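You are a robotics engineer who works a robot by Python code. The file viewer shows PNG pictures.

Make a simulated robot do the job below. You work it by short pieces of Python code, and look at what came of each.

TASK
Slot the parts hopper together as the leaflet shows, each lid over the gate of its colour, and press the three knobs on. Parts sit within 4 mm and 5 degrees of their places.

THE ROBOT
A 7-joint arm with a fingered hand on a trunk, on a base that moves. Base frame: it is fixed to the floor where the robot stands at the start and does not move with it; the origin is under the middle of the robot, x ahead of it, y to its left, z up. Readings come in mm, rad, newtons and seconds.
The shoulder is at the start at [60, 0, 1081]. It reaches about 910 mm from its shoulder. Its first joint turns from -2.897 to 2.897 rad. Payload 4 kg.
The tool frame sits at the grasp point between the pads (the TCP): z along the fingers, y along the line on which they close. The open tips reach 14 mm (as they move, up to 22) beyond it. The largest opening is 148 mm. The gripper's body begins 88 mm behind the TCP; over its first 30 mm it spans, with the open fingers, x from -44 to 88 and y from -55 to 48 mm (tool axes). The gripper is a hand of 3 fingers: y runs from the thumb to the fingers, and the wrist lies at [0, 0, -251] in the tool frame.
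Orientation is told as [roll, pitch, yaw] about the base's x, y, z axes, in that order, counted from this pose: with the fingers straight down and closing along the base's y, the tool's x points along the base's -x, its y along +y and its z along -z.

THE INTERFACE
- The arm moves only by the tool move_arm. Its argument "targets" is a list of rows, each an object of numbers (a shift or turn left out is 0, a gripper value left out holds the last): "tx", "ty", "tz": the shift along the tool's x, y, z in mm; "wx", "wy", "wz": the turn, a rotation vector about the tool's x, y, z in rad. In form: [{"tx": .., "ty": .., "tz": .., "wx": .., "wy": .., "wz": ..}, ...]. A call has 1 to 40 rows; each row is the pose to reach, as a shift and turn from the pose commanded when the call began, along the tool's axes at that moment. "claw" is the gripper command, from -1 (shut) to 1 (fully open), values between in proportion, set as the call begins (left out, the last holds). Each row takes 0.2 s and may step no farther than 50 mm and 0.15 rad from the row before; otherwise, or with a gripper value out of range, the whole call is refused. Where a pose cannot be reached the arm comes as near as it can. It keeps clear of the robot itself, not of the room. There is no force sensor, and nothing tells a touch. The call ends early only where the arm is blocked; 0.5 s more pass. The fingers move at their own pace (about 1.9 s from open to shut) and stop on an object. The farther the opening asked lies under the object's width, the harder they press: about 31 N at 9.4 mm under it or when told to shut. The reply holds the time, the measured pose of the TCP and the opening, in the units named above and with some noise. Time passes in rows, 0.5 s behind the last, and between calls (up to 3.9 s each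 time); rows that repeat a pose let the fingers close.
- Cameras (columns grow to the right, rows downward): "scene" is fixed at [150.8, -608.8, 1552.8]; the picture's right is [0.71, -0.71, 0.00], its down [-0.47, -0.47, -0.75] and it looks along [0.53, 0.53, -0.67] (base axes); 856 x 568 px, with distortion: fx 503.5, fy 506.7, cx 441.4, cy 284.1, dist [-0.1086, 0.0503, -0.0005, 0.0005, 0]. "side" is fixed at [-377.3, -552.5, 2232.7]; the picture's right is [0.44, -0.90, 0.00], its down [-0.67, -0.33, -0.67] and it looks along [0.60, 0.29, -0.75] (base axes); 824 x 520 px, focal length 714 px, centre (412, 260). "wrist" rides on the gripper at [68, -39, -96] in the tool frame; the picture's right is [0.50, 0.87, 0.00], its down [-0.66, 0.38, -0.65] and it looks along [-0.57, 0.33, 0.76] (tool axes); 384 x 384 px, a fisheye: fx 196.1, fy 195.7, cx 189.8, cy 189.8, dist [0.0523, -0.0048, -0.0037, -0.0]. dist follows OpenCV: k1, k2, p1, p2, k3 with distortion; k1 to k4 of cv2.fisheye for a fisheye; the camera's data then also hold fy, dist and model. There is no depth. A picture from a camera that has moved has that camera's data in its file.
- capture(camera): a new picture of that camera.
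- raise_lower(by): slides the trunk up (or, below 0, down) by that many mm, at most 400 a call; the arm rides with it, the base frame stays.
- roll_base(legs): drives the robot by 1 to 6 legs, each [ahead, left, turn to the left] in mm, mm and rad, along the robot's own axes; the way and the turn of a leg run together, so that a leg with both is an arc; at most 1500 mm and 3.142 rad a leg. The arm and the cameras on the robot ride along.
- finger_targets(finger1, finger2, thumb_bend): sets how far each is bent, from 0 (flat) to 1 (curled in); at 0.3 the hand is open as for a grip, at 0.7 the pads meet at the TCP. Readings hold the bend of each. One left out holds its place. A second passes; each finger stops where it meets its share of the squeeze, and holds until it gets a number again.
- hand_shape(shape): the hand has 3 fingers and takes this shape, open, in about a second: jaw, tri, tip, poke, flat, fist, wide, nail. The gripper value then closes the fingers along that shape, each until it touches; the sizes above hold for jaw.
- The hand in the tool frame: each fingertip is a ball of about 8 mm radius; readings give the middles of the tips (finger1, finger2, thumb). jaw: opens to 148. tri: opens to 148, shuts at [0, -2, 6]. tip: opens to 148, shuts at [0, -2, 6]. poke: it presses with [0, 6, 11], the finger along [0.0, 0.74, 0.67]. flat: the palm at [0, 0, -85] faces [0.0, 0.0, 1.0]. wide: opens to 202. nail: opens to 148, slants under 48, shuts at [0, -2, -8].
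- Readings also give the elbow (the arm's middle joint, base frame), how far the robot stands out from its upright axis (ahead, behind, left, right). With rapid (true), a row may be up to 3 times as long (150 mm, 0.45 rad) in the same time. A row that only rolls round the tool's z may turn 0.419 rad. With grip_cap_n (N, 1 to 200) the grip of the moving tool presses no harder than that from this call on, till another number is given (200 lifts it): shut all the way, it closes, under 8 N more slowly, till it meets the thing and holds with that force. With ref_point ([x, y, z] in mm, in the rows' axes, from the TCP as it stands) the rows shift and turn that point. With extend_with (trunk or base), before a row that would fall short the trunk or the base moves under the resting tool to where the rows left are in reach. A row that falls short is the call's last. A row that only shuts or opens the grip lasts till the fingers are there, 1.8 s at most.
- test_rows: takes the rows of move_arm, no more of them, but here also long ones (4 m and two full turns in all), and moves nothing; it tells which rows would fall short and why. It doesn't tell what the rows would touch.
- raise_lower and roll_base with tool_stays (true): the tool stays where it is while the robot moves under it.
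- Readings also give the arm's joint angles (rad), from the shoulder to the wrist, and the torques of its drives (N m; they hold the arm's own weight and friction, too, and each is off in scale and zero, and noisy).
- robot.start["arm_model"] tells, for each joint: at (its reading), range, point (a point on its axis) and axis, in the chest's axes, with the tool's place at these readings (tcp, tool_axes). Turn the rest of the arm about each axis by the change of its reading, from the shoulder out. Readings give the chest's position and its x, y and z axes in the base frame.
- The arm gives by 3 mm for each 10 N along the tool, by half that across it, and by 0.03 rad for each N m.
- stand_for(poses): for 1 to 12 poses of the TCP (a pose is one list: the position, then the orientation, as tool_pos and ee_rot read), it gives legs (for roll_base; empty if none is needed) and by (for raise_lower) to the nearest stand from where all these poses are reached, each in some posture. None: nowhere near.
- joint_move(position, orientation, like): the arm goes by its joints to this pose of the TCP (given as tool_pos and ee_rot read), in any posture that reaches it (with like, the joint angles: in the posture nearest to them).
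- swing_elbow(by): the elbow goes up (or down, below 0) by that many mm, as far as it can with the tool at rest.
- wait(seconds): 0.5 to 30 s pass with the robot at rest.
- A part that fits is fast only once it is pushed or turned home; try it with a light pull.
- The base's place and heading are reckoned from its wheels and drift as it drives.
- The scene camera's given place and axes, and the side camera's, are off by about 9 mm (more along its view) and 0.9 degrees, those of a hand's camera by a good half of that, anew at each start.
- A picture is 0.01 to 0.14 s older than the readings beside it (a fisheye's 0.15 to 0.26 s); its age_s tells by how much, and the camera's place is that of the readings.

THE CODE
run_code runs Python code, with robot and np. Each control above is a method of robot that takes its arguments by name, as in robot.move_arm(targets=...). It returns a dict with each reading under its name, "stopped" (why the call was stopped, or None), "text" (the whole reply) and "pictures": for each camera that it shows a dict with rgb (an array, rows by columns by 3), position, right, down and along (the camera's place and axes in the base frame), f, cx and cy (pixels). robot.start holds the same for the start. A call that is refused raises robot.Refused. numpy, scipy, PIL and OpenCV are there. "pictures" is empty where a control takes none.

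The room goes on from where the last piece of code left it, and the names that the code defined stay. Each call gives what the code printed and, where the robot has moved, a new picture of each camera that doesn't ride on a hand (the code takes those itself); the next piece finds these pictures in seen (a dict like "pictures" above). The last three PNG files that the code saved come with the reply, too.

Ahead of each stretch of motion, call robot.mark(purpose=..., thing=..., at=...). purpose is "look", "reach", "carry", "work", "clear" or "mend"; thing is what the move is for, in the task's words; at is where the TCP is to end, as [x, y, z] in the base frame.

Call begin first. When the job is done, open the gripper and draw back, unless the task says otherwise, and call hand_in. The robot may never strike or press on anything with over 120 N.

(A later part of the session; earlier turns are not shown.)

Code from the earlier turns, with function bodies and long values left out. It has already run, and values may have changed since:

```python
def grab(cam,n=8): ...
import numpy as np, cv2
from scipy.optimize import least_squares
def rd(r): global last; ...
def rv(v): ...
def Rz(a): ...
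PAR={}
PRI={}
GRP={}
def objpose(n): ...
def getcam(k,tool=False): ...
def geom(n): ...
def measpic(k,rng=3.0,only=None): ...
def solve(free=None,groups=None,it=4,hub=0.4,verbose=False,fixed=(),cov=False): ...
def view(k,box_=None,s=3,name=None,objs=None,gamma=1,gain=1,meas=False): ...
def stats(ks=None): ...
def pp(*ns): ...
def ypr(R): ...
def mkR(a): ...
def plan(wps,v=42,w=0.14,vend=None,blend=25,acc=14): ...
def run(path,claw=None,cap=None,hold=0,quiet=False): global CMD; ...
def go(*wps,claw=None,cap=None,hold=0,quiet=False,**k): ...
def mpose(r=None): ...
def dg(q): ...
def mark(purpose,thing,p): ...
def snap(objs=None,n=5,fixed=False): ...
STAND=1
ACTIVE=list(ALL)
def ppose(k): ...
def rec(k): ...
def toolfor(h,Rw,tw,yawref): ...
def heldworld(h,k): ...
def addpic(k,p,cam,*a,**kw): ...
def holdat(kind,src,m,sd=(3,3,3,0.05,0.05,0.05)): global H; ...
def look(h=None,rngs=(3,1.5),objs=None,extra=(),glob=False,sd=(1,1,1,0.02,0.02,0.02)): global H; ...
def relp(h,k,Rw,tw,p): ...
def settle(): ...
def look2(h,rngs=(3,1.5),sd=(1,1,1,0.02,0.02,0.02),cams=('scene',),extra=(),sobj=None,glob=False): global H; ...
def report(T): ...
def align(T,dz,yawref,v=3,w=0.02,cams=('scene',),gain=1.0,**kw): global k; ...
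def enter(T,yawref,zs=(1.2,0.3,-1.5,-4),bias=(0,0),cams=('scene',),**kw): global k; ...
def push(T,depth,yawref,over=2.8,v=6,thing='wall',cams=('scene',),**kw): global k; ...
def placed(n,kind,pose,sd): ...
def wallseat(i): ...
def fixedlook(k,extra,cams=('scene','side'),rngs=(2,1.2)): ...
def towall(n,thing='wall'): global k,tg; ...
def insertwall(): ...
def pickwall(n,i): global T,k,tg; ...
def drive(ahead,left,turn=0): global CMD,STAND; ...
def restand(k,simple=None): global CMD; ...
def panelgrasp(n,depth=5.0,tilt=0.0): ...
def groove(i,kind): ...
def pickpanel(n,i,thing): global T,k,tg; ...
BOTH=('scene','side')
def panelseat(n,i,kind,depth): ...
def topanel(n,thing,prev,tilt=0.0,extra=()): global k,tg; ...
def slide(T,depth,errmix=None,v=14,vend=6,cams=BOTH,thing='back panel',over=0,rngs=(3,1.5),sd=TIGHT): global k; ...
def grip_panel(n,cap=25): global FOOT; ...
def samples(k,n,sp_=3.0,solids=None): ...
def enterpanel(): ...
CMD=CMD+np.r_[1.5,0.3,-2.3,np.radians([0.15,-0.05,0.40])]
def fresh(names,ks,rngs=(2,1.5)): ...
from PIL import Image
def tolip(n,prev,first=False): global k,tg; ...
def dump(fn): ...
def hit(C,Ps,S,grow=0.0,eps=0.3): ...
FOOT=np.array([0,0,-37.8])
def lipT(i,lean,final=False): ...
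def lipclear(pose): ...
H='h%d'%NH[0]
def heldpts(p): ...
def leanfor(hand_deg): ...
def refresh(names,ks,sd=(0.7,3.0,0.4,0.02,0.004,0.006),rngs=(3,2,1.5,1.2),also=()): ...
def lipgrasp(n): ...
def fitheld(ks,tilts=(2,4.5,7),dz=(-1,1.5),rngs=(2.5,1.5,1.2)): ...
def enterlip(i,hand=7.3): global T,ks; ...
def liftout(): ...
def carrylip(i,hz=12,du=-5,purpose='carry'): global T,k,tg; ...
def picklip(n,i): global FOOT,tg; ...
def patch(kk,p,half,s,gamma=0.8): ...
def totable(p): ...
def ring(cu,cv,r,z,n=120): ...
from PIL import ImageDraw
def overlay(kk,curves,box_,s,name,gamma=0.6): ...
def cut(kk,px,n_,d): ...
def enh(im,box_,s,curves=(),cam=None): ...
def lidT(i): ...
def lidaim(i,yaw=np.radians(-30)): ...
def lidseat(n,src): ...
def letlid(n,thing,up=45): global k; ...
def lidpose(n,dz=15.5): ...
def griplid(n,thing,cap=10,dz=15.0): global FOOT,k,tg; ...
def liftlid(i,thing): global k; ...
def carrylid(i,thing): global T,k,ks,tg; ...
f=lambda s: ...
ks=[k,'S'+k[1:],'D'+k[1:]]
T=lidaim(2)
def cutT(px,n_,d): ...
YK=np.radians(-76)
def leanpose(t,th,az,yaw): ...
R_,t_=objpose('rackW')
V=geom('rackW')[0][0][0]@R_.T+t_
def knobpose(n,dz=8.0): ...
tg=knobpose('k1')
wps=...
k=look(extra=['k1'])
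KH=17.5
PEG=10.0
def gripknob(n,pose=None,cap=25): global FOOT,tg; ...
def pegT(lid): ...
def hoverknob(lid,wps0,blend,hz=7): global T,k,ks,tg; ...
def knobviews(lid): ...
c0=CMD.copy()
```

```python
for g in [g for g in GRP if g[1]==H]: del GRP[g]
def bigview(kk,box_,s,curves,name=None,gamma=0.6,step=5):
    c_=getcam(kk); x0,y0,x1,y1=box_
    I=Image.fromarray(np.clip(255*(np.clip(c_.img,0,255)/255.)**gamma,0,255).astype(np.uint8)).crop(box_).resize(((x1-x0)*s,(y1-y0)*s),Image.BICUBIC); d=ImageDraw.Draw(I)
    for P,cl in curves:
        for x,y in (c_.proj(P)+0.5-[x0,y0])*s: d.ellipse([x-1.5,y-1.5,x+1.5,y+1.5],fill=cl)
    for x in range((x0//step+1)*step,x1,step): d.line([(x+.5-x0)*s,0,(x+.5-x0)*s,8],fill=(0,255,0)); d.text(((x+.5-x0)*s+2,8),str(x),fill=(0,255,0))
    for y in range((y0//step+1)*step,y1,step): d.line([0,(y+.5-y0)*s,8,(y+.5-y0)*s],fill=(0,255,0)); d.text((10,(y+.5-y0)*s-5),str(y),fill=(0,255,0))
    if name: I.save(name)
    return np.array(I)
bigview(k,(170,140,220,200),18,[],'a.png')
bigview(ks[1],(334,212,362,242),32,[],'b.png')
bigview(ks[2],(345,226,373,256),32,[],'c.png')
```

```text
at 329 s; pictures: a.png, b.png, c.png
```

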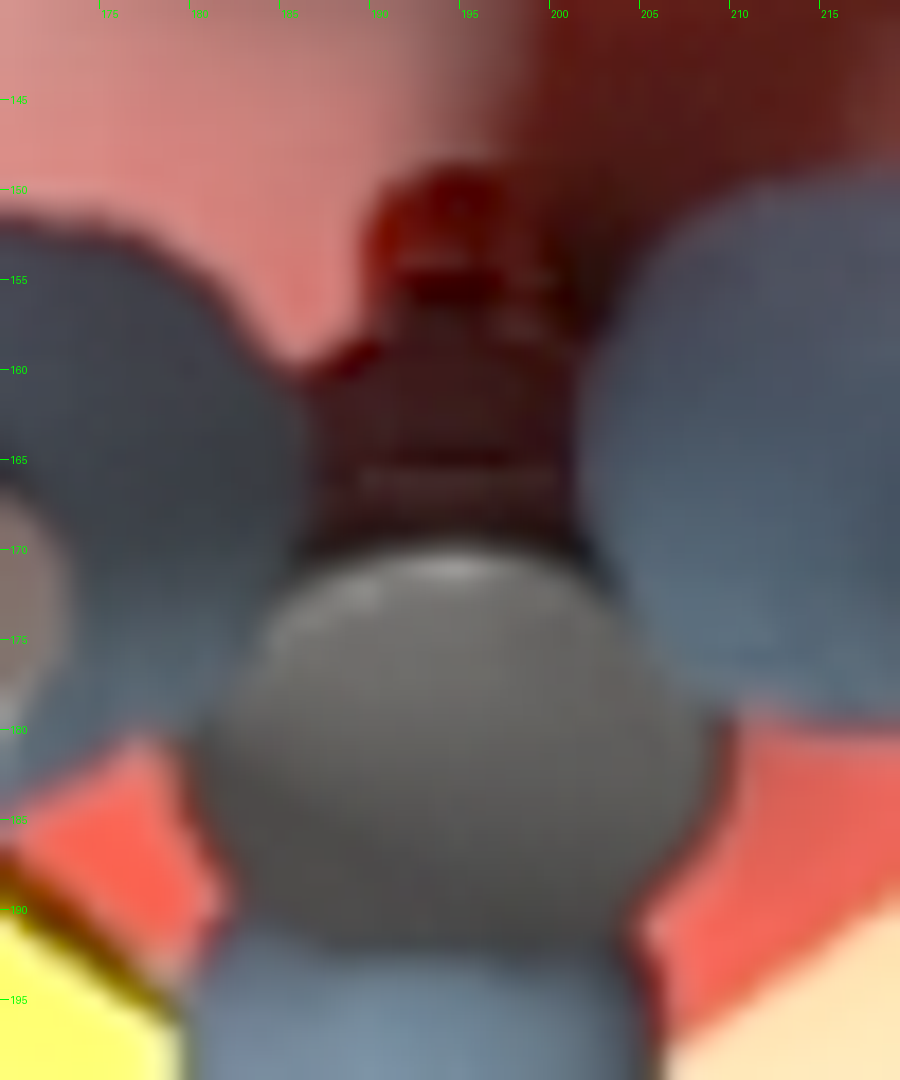

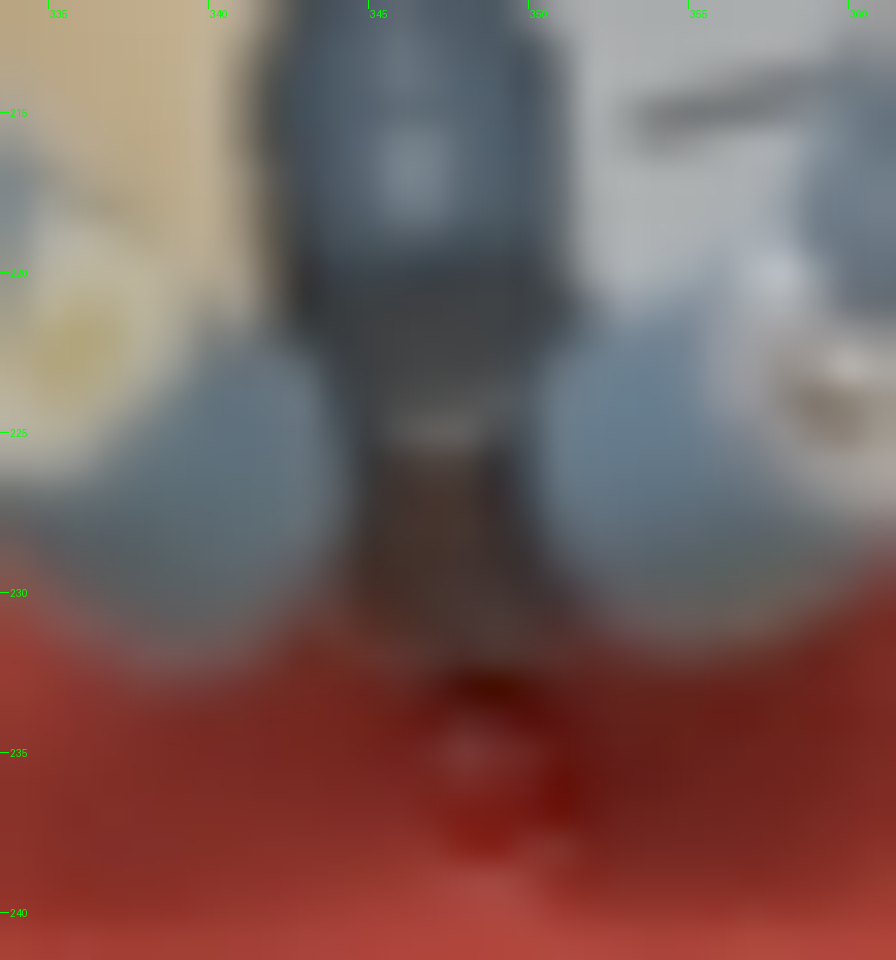

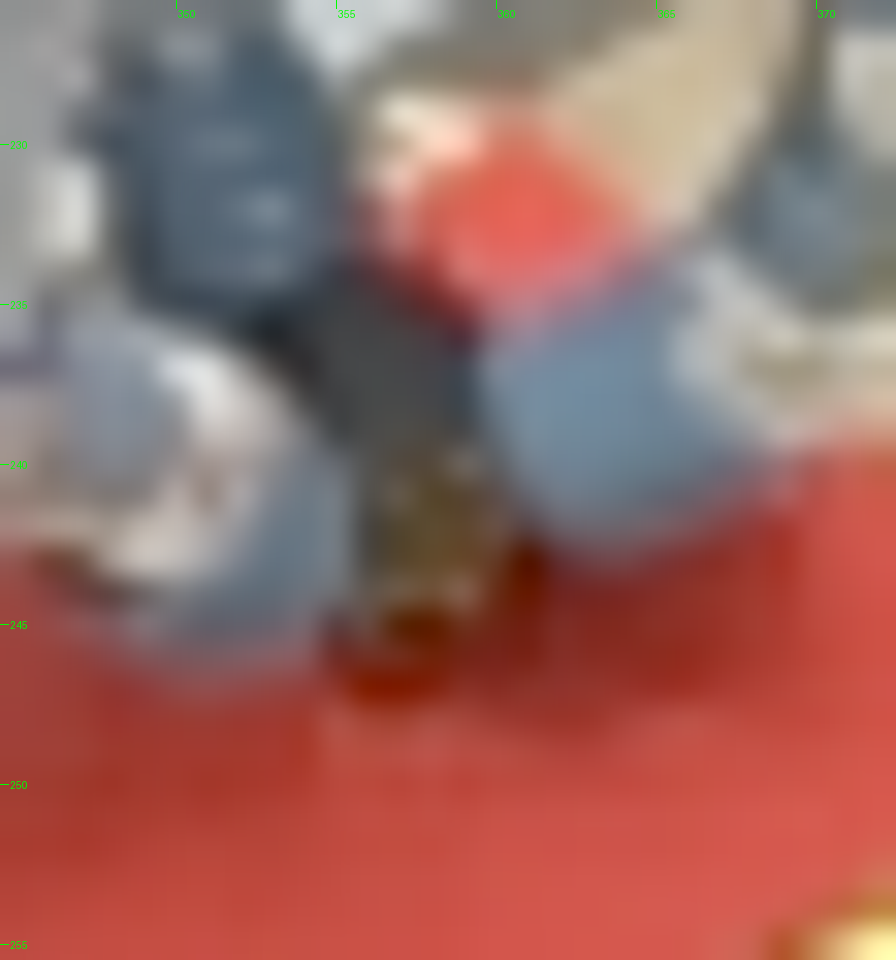

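```python
CIRC=dict(out=(10.8,-0.3),face=(10.0,0.0),foot=(8.8,-17.6))
def kres(p,obs,kt):
    out=[]; R0=Rz(p[5])@rv([p[3],p[4],0]); m=ppose(kt); Rh=mkR(m[3:]); R=Rh@R0; t=Rh@p[:3]+m[:3]
    for kk,cn,pts,sd in obs:
        r_,z_=CIRC[cn]; U=getcam(kk).proj(ring(0,0,r_,z_,720)@R.T+t); c=U.mean(0)
        for q in pts:
            d=np.linalg.norm(U-q,axis=1); i=d.argmin(); out.append(d[i]*np.sign(np.linalg.norm(q-c)-np.linalg.norm(U[i]-c))/sd)
    return np.array(out)
def kfit(obs,p0,sd=(0.8,0.8,3,0.05,0.05)):
    p0=np.array(p0,float); f=lambda x:np.r_[kres(np.r_[x,p0[5]],obs,k),(x-p0[:5])/sd]
    s=least_squares(f,p0[:5],x_scale=[1,1,1,.05,.05],diff_step=None,jac='3-point',loss='soft_l1') if False else least_squares(f,p0[:5],jac=lambda x:np.array([(f(x+d)-f(x-d))/(2*d.sum()) for d in np.diag([.15,.15,.15,.006,.006])]).T,loss='soft_l1')
    C=np.linalg.inv(s.jac.T@s.jac); p=np.r_[s.x,p0[5]]; print('in hand',dg(p),'sd',dg(np.r_[np.sqrt(np.diag(C)),0]),'res',s.fun[:-5].round(1)); return p
def setheld(p):
    for g in [g for g in GRP if g[1]==H]: del GRP[g]
    PAR['o:'+H]=p.copy(); PRI['o:'+H]=(p.copy(),np.array([.02,.02,.02,.001,.001,.001]))
# check the circles on the picture of the knob standing on the table
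Rk,tk=objpose('k1'); cur=[(ring(tk[0],tk[1],r_,tk[2]+z_,40),cl) for (r_,z_),cl in zip(CIRC.values(),[(255,0,255),(255,255,0),(0,255,255)])]
a=bigview('W127',(172,132,216,180),14,cur)
obs=[(k,'out',[(179.8,181),(181.5,188),(210.3,180.5),(208.5,186),(205,190)],0.3),(k,'face',[(194.5,169.9),(187.5,171.6),(201.5,171.6)],0.3),(k,'foot',[(187,160.2),(190,158.6),(194.5,157.7),(199.5,158.7)],0.35),
     (ks[1],'face',[(347,225.2),(347,219.6)],0.4),(ks[1],'out',[(342.3,221.5),(351.8,221.8)],0.4),(ks[1],'foot',[(348.5,232.6),(345,231.2)],0.5)]
p=kfit(obs,[0.5,0.5,-3,0,0,PAR['o:'+H][5]]); setheld(p); T=pegT('DR'); report(T)
def kcur(lid):
    R,t=objpose(lid); Rk,tk=heldworld(H,k)
    return [(ring(0,0,r_,z_,40)@Rk.T+tk,cl) for (r_,z_),cl in zip(CIRC.values(),[(255,0,255),(255,255,0),(0,255,255)])]+[(ring(t[0],t[1],3.5,t[2],14),(255,255,255)),(ring(t[0],t[1],3.5,t[2]+PEG,14),(0,255,0))]
b=bigview(k,(172,146,216,194),14,kcur('DR')); c=bigview(ks[1],(337,214,359,242),24,kcur('DR'))
Image.fromarray(np.hstack([a,b,c])).save('a.png')
```

```text
in hand [ 1.4   2.12 -5.47  0.15 -1.07 76.  ] sd [0.26 0.28 0.45 1.11 1.16 0.  ] res [-4.7 -2.2 -0.7 -2.9 -2.9  0.3 -0.7 -0.7 -0.8 -0.6 -0.1 -0.2 -0.6  0.1  0.8 -2.9  0.2 -0.8]
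foot vs place [ 0.72 -0.93 10.27 -0.48 -1.3  -0.22] err [-2.05 -0.06  0.02 -0.59 -0.28 -0.22] in hand [ 1.4   2.12 -5.47  0.15 -1.07 76.  ]
at 329 s; pictures: a.png
```

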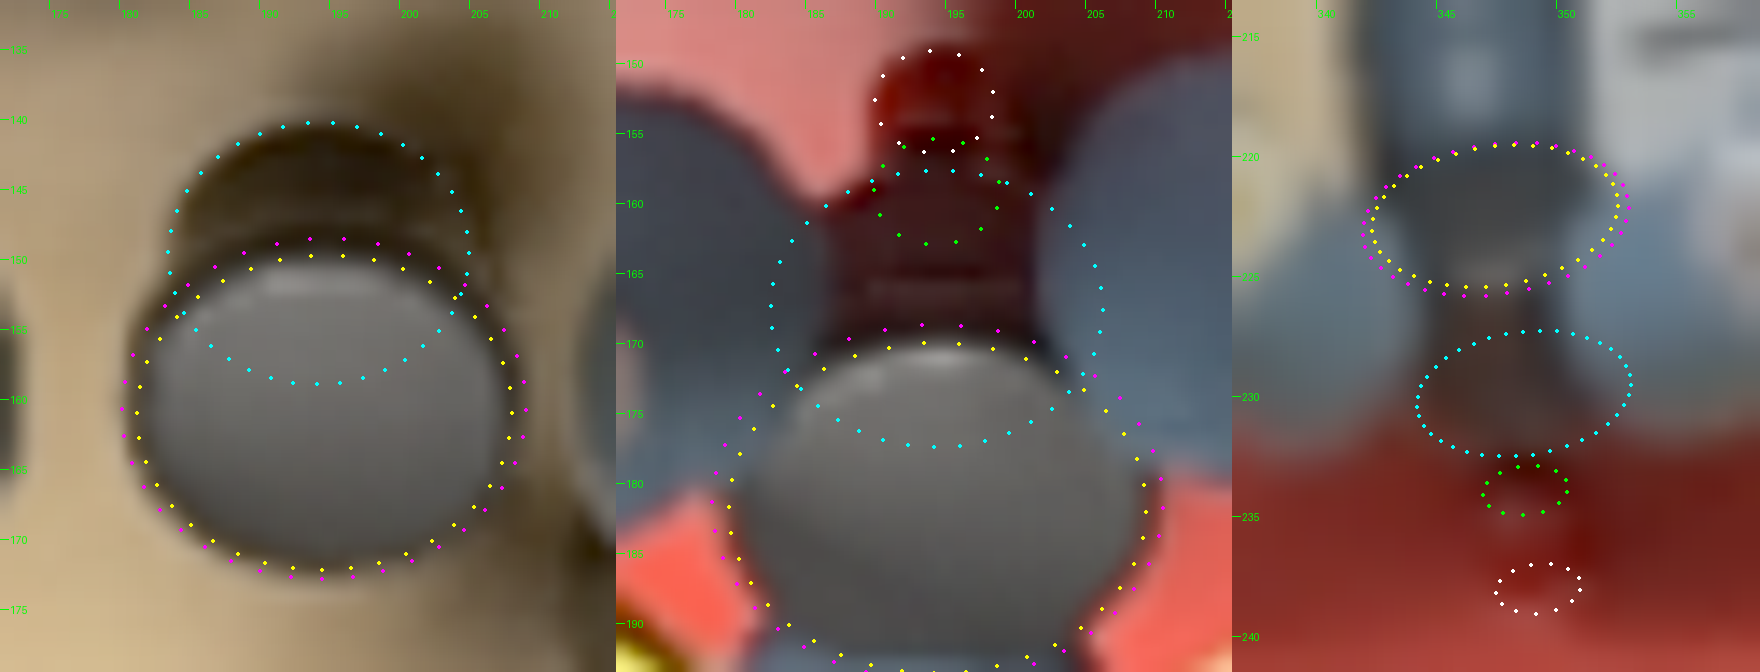

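```python
def klook(lid,fresh_=True):
    global k,ks,T
    k=snap(list(ACTIVE)+[H]); rec(k); ks=[k,'S'+k[1:],'D'+k[1:]]
    addpic(ks[1],grab('scene',5),'scene',last,STAND,list(ACTIVE)+[H],k); addpic(ks[2],grab('side',5),'side',last,STAND,list(ACTIVE)+[H],k)
    for r_ in (3,1.5):
        measpic(k,r_,only=list(ACTIVE)); solve(['p:'+k],[g for g in GRP if g[0]==k],it=3)
    if fresh_:
        for g in [g for g in GRP if g[1]==lid and g[0] not in ks]: del GRP[g]
        m=PAR['o:'+lid].copy(); m[2]=LZ; m[3:5]=0; PRI['o:'+lid]=(m,np.array([1.5,1.5,fresh_ if fresh_ is not True else 0.15,0.002 if fresh_ is True else 0.03,0.002 if fresh_ is True else 0.03,0.02]))
        for r_ in (2,1.2):
            measpic(k,r_,only=list(ACTIVE)); [measpic(kk,r_,only=[lid]) for kk in ks[1:]]
            solve(['p:'+k,'o:'+lid],[g for g in GRP if g[0] in ks],it=3)
    T=pegT(lid); print('tq',last['joint torques'],last['fingertips'],'lid',dg(PAR['o:'+lid])); return report(T)
def kshow(lid,name='a.png'):
    c_=getcam(ks[1]); u_,v_=c_.proj((objpose(lid)[1]+[0,0,18])[None])[0].round().astype(int); bx=(u_-11,v_-14,u_+11,v_+14)
    Image.fromarray(np.vstack([np.hstack([bigview(k,(172,146,216,194),14,cc),bigview(ks[1],bx,24,cc)]) for cc in ([],kcur(lid))])).save(name)
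LZ=149.6; PEG=9.5
def kmove(dz,v=5,gain=1.0):
    g=toolfor(H,T[0],T[1]+[0,0,dz],YK); go(g-(ppose(k)-CMD)*gain,v=v,w=0.03,vend=2,hold=2,quiet=True)
T=pegT('DR'); kmove(2.5); e=klook('DR'); kshow('DR')
```

```text
picture W129
tq [0.11, -6.01, -0.5, -3.79, -0.03, -0.05, 0.01] [[13.0, 8.9, 4.9], [-14.9, 8.2, 3.4], [0.2, -13.8, 4.2]] lid [ 22.47  86.42 149.55   0.02   0.02  -2.19]
foot vs place [ 0.16  0.19  2.3  -0.01 -0.07 -0.09] err [-2.51 -0.09  0.73 -0.6  -0.35 -0.32] in hand [ 1.4   2.12 -5.47  0.15 -1.07 76.  ]
at 330 s; pictures: scene, side, a.png
```

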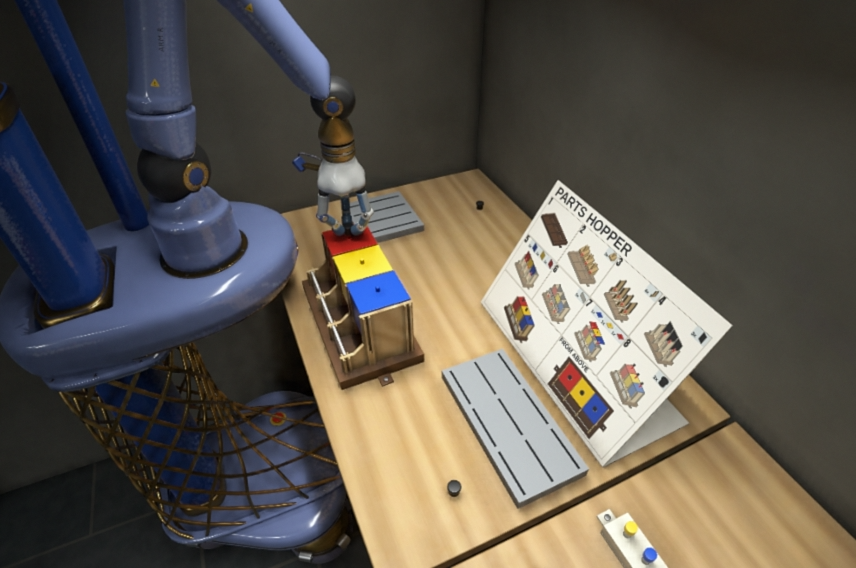

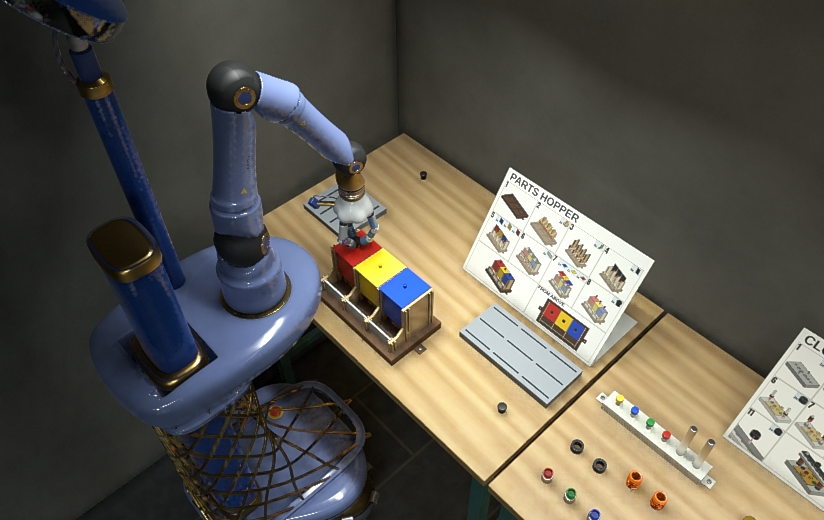

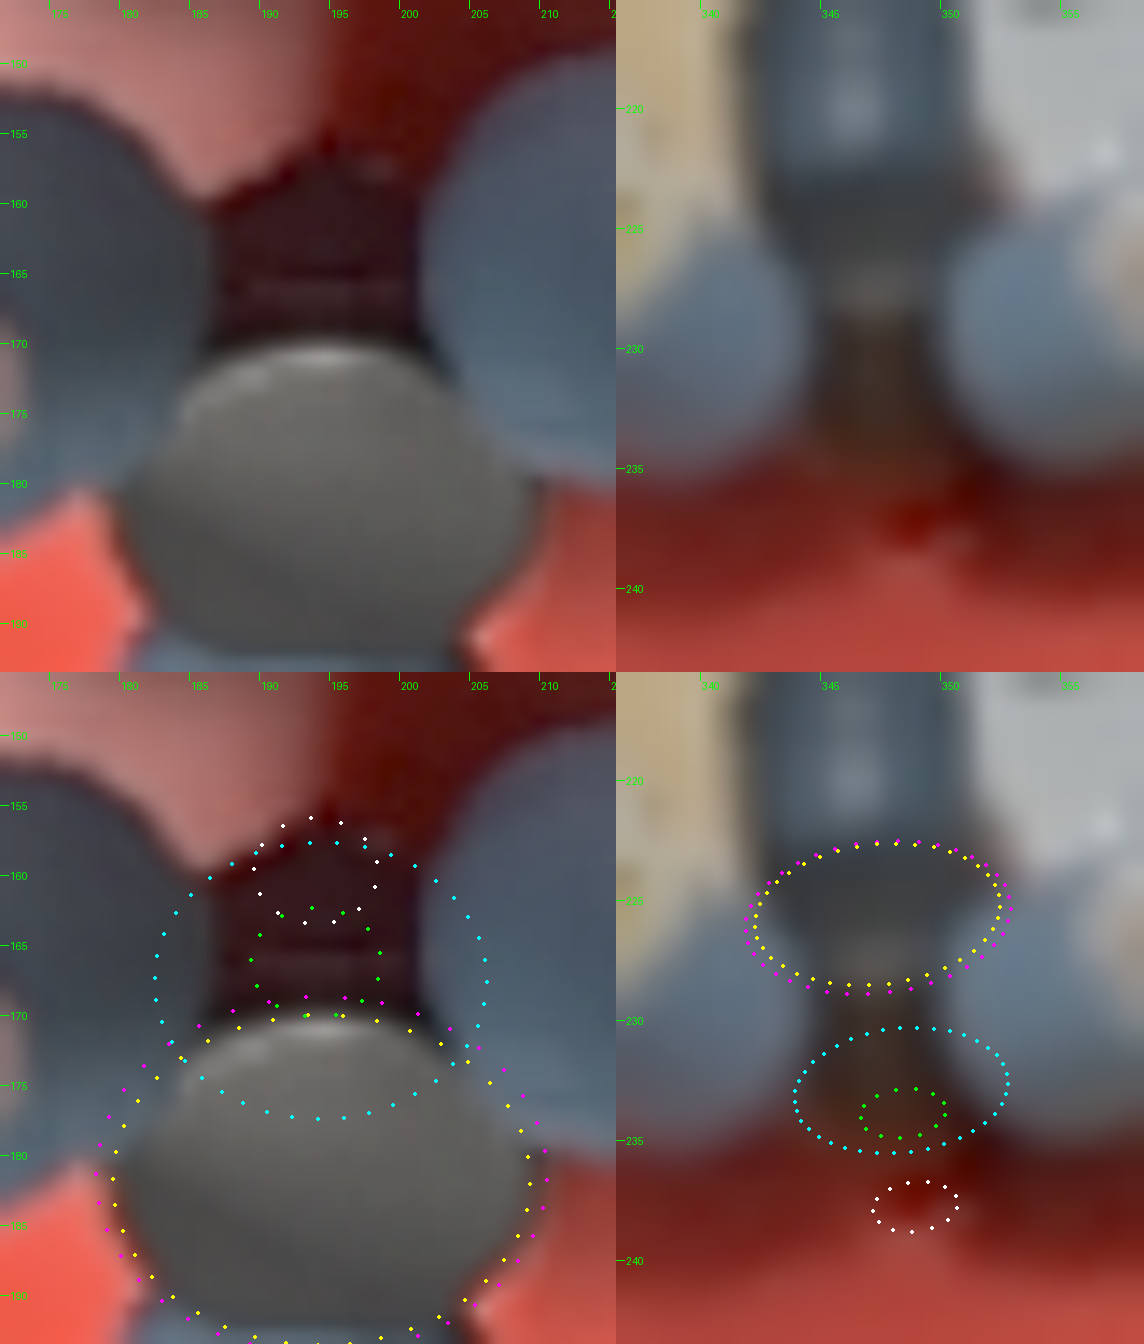

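```python
mark('work','knob',toolfor(H,T[0],T[1]+[0,0,-PEG],YK))
c0=CMD.copy(); run([c0+[0,0,-z,0,0,0] for z in (1.5,3,5,7.5)],hold=2,quiet=True)
e=klook('DR'); kshow('DR')
```

```text
picture W130
tq [-0.04, -6.45, -0.79, -3.76, -0.02, 0.0, -0.01] [[13.0, 8.9, 4.9], [-14.9, 8.2, 3.4], [-0.7, -14.1, 3.7]] lid [ 22.49  86.4  149.55   0.03   0.01  -2.13]
foot vs place [ 0.6   1.05 -5.6   0.03 -0.09 -0.1 ] err [-2.06  0.75  0.34 -0.56 -0.37 -0.33] in hand [ 1.4   2.12 -5.47  0.15 -1.07 76.  ]
at 331 s; pictures: scene, side, a.png
```

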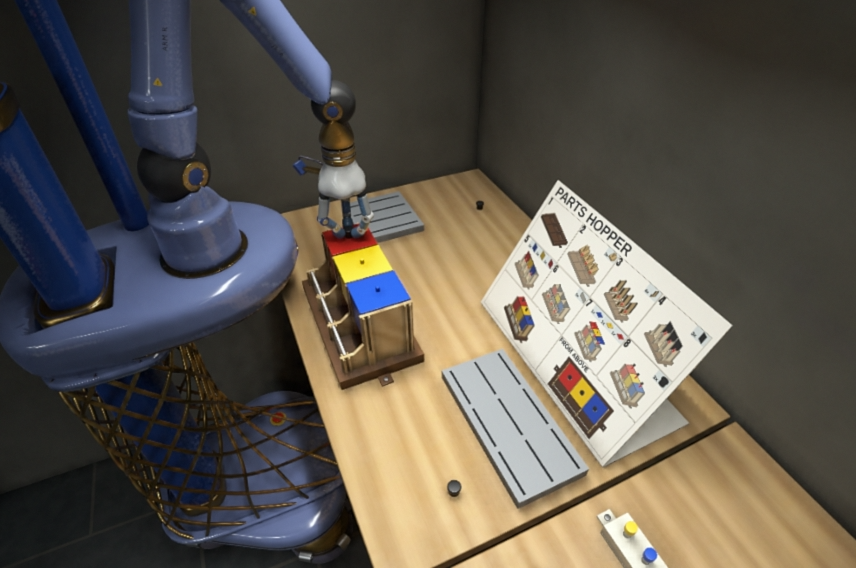

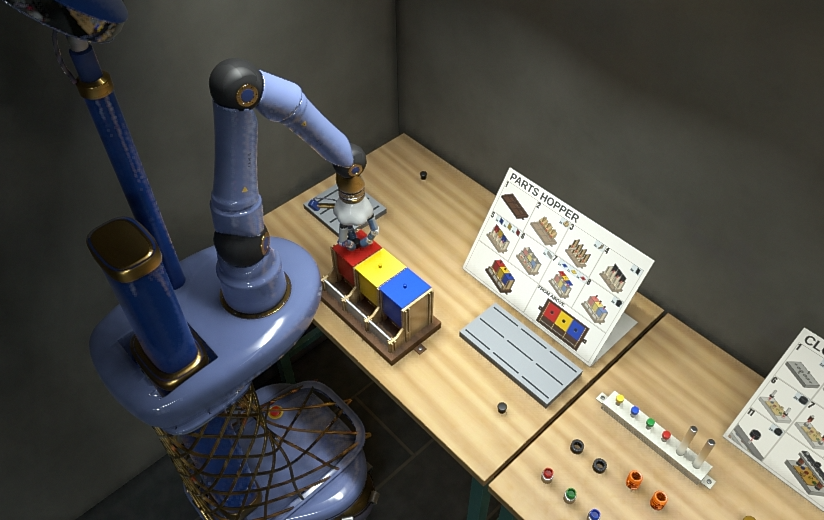

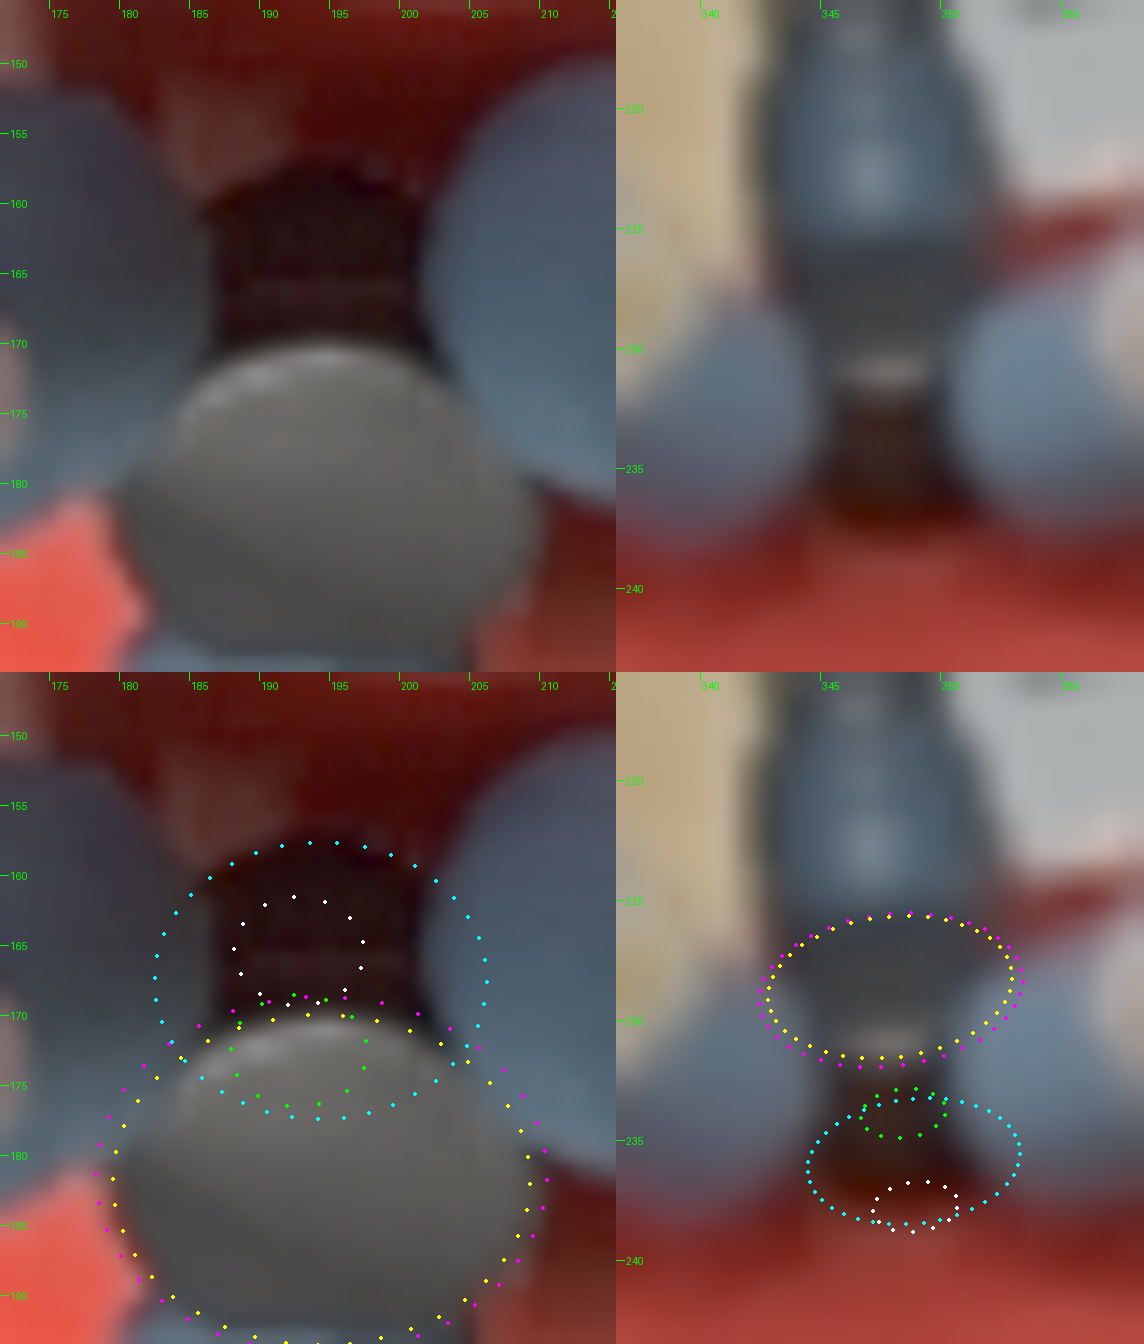

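```python
c0=CMD.copy(); d=np.r_[T[0]@[-e[0]*0.7,-e[1]*0.7,0],0,0,0]
run([c0+d*f+[0,0,-z,0,0,0] for z,f in ((2,0.6),(4,1),(6,1),(8,1),(9.5,1))],hold=2,quiet=True)
e=klook('DR'); kshow('DR')
```

```text
picture W131
tq [-0.2, -6.65, -0.75, -3.33, 0.02, -0.08, -0.04] [[10.0, 8.2, 3.2], [-13.9, 7.2, 4.4], [0.2, -12.8, 4.6]] lid [ 22.47  85.72 149.46   0.07   0.02  -1.75]
foot vs place [ -0.06   0.01 -15.    -0.05  -0.18  -0.2 ] err [-2.33 -0.2   0.35 -0.64 -0.46 -0.42] in hand [ 1.4   2.12 -5.47  0.15 -1.07 76.  ]
at 333 s; pictures: scene, side, a.png
```

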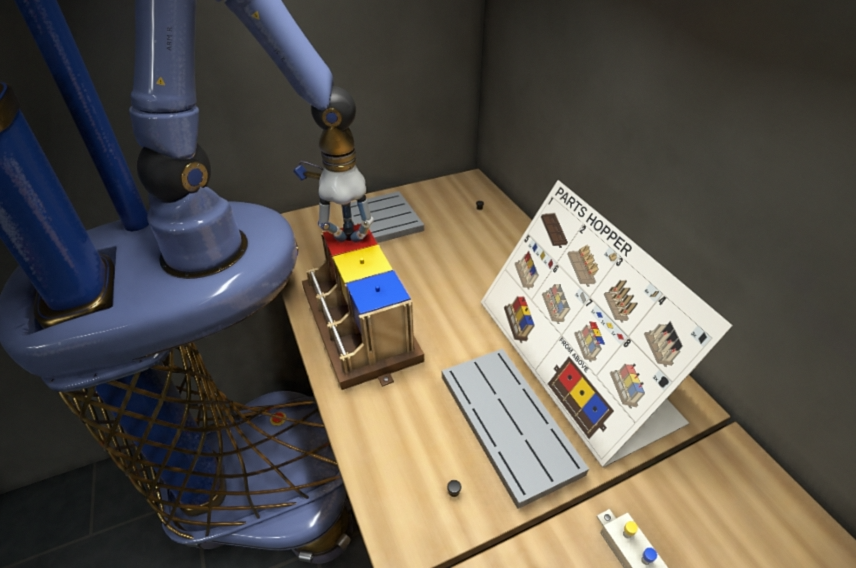

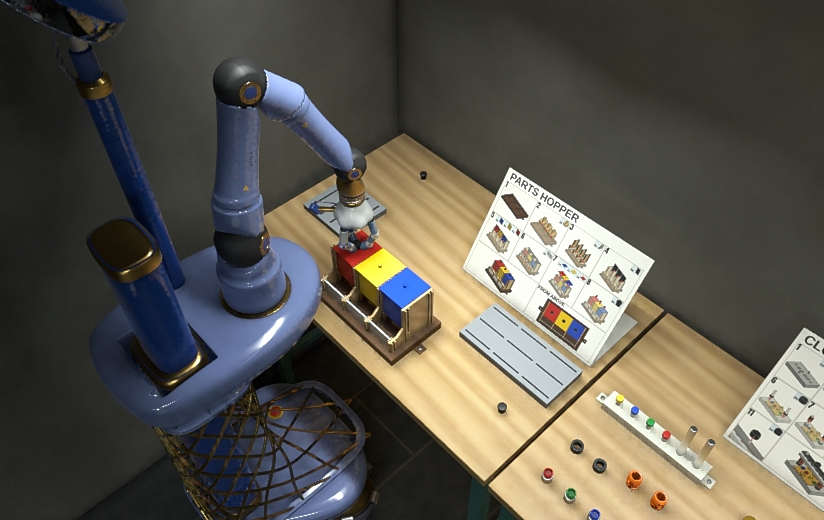

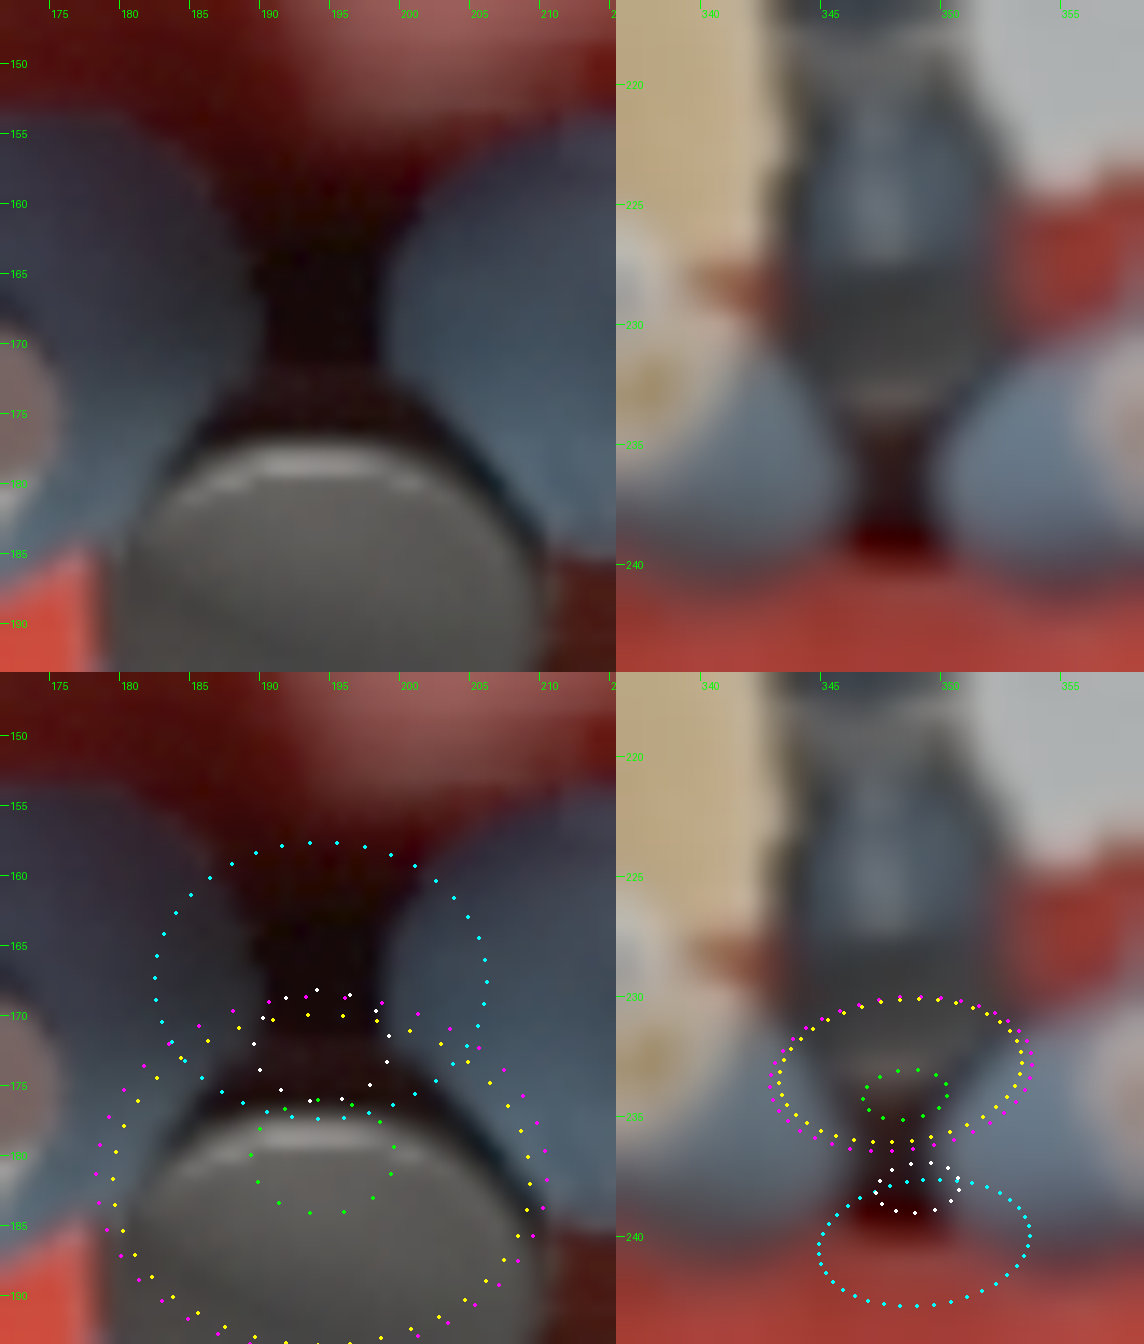

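```python
Image.fromarray(np.hstack([bigview(k,(172,158,216,208),14,[]),bigview(ks[1],(337,220,359,245),28,[])])).save('a.png')
obs=[(k,'out',[(178.7,190),(210.8,188)],0.4),(k,'face',[(194.3,177),(187,178.6),(201.5,178.4)],0.3),(ks[1],'face',[(348,233.5),(348,227.7)],0.4)]
p=kfit(obs,[1.2,1.5,0,0,np.radians(-1),PAR['o:'+H][5]],sd=(1.2,1.2,3,0.02,0.02)); setheld(p); report(T)
print(last['text'])
```

```text
in hand [ 2.2   2.55  0.86  0.16 -0.97 76.  ] sd [0.35 0.36 0.54 1.11 1.09 0.  ] res [-1.6 -0.9  0.2 -0.1 -0.3 -0.2 -0. ]
foot vs place [ 0.62 -0.64 -8.68 -0.03 -0.08 -0.2 ] err [-2.33 -0.2   0.35 -0.64 -0.46 -0.42] in hand [ 2.2   2.55  0.86  0.16 -0.97 76.  ]
clock: 332.6
tool_pos: [606.3, 92.2, 962.7]
ee_rot: [-0.015, 0.0, -1.682]
grip_width: 19.4
shape: jaw
bend: [0.69, 0.67, 0.66]
fingertips: [[10.0, 8.2, 3.2], [-13.9, 7.2, 4.4], [0.2, -12.8, 4.6]]
joint angles: [-0.593, 0.19, -0.745, 2.494, 0.243, 0.534, -0.595]
joint torques: [-0.2, -6.65, -0.75, -3.33, 0.02, -0.08, -0.04]
elbow: [458.5, 211.8, 1475.9]
joints allow a turn about the tool's z of: [4.538, -2.618]
trunk travel left (down, up): [-586.0, 4.0]
robot x, y, heading: [310.5, 235.3, -0.354]
stands out: [385.0, 346.0, 327.0, 279.0]
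chest position: [309.2, 234.4, 1150.7]
chest axes: [[0.9387, -0.3446, 0.0], [0.3446, 0.9387, -0.0001], [0.0, 0.0001, 1.0]]
at 333 s; pictures: a.png
```

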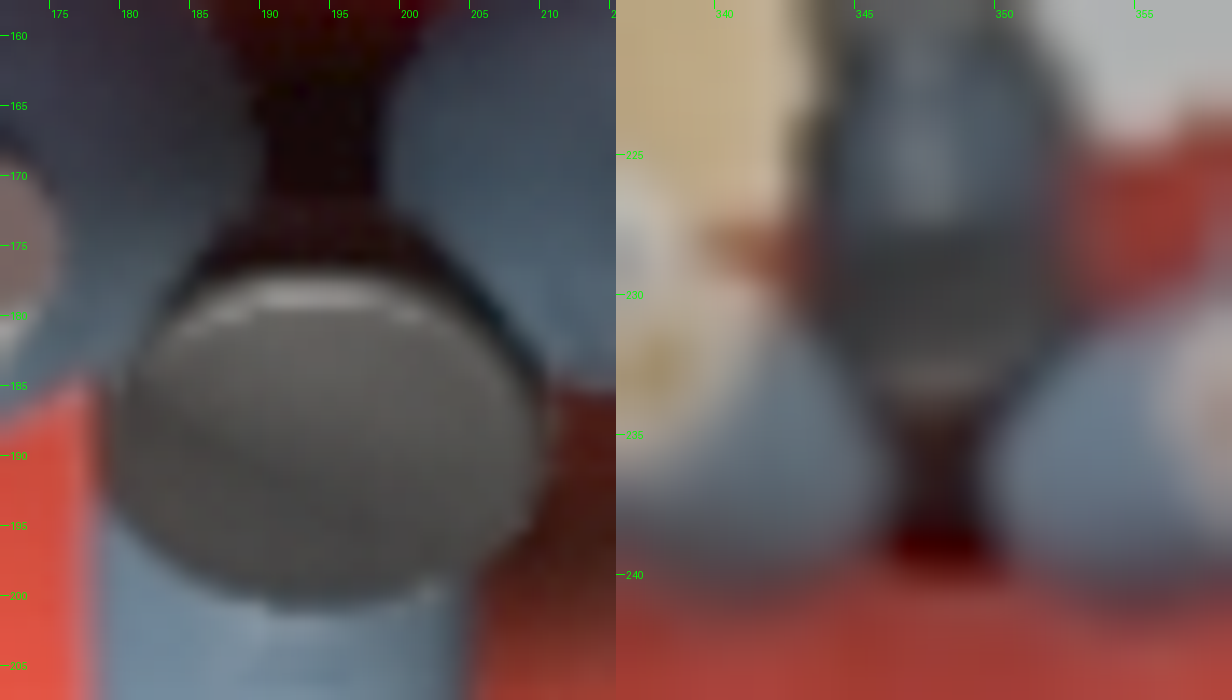

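```python
mark('work','knob',CMD+[0,0,4,0,0,0])
cpress=CMD.copy(); run([cpress+[0,0,2,0,0,0],cpress+[0,0,4.5,0,0,0]],hold=2,quiet=True)
PAR['o:DR'][2]+=1.5
LZ0=LZ; LZ=151; e=klook('DR',fresh_=3.0); LZ=LZ0
stats(ks)
Image.fromarray(np.hstack([bigview(k,(172,150,216,208),14,[]),bigview(ks[1],(315,215,380,262),16,[])])).save('a.png')
view(k,(100,50,290,220),5,'w.png',objs=['DR'],gamma=0.8)
```

```text
picture W132
tq [0.38, -5.85, -0.74, -3.96, 0.04, 0.05, -0.02] [[9.9, 7.1, 3.4], [-13.9, 7.2, 4.4], [-0.1, -11.0, 3.1]] lid [ 22.74  85.58 153.38   1.02   0.61  -0.61]
foot vs place [ 0.49  0.18 -8.58  0.1  -0.   -0.07] err [-2.18  0.43 -0.12 -0.51 -0.38 -0.29] in hand [ 2.2   2.55  0.86  0.16 -0.97 76.  ]
W132 base:148/151/0.16 rackW:97/97/0.16 rackP:24/24/0.14 k2:35/35/0.33 A0:36/37/0.19 A1:41/42/0.27 A2:101/104/0.33 A3:205/205/0.21 G2:23/24/0.10 L0:28/29/0.26 L1:36/37/0.51 L2:67/68/0.32 DB:19/19/0.26 DY:26/26/0.38 DR:153/155/0.30
S132 DR:49/49/0.35
D132 DR:42/42/0.33
Traceback (most recent call last):
  File "code152", line 6, in <module>
    Image.fromarray(np.hstack([bigview(k,(172,150,216,208),14,[]),bigview(ks[1],(315,215,380,262),16,[])])).save('a.png')
                    ~~~~~~~~~^^^^^^^^^^^^^^^^^^^^^^^^^^^^^^^^^^^^^^^^^^^^^^^^^^^^^^^^^^^^^^^^^^^^^^^^^^^^^
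ValueError: all the input array dimensions except for the concatenation axis must match exactly, but along dimension 0, the array at index 0 has size 812 and the array at index 1 has size 752
at 334 s; pictures: scene, side
```

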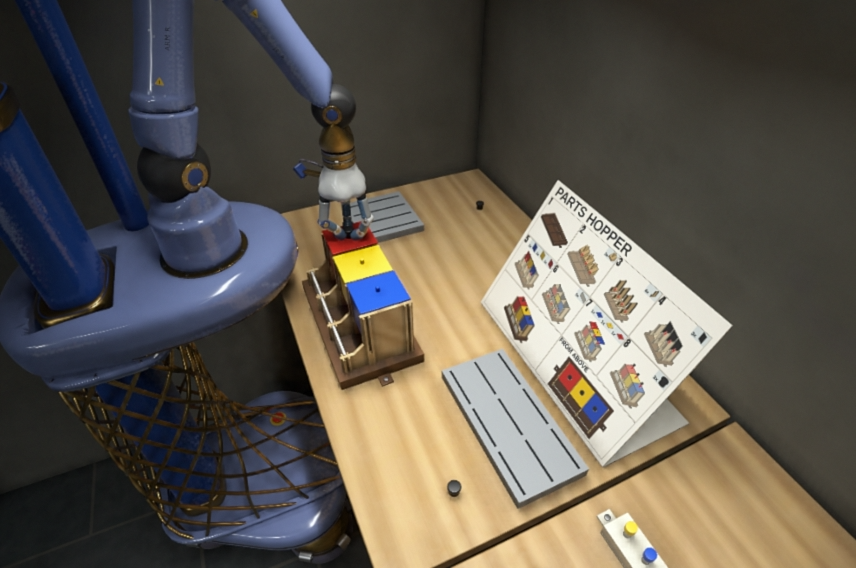

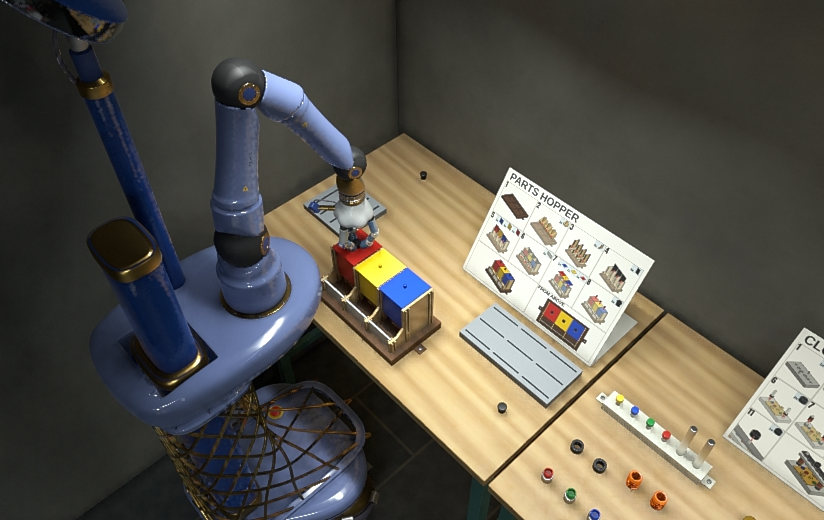

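```python
Image.fromarray(np.hstack([bigview(k,(172,154,216,208),14,[]),bigview(ks[1],(315,212,378,266),14,[])])).save('a.png')
view(k,(100,50,290,220),5,'w.png',objs=['DR'],gamma=0.8)
```

```text
at 334 s; pictures: a.png, w.png
```

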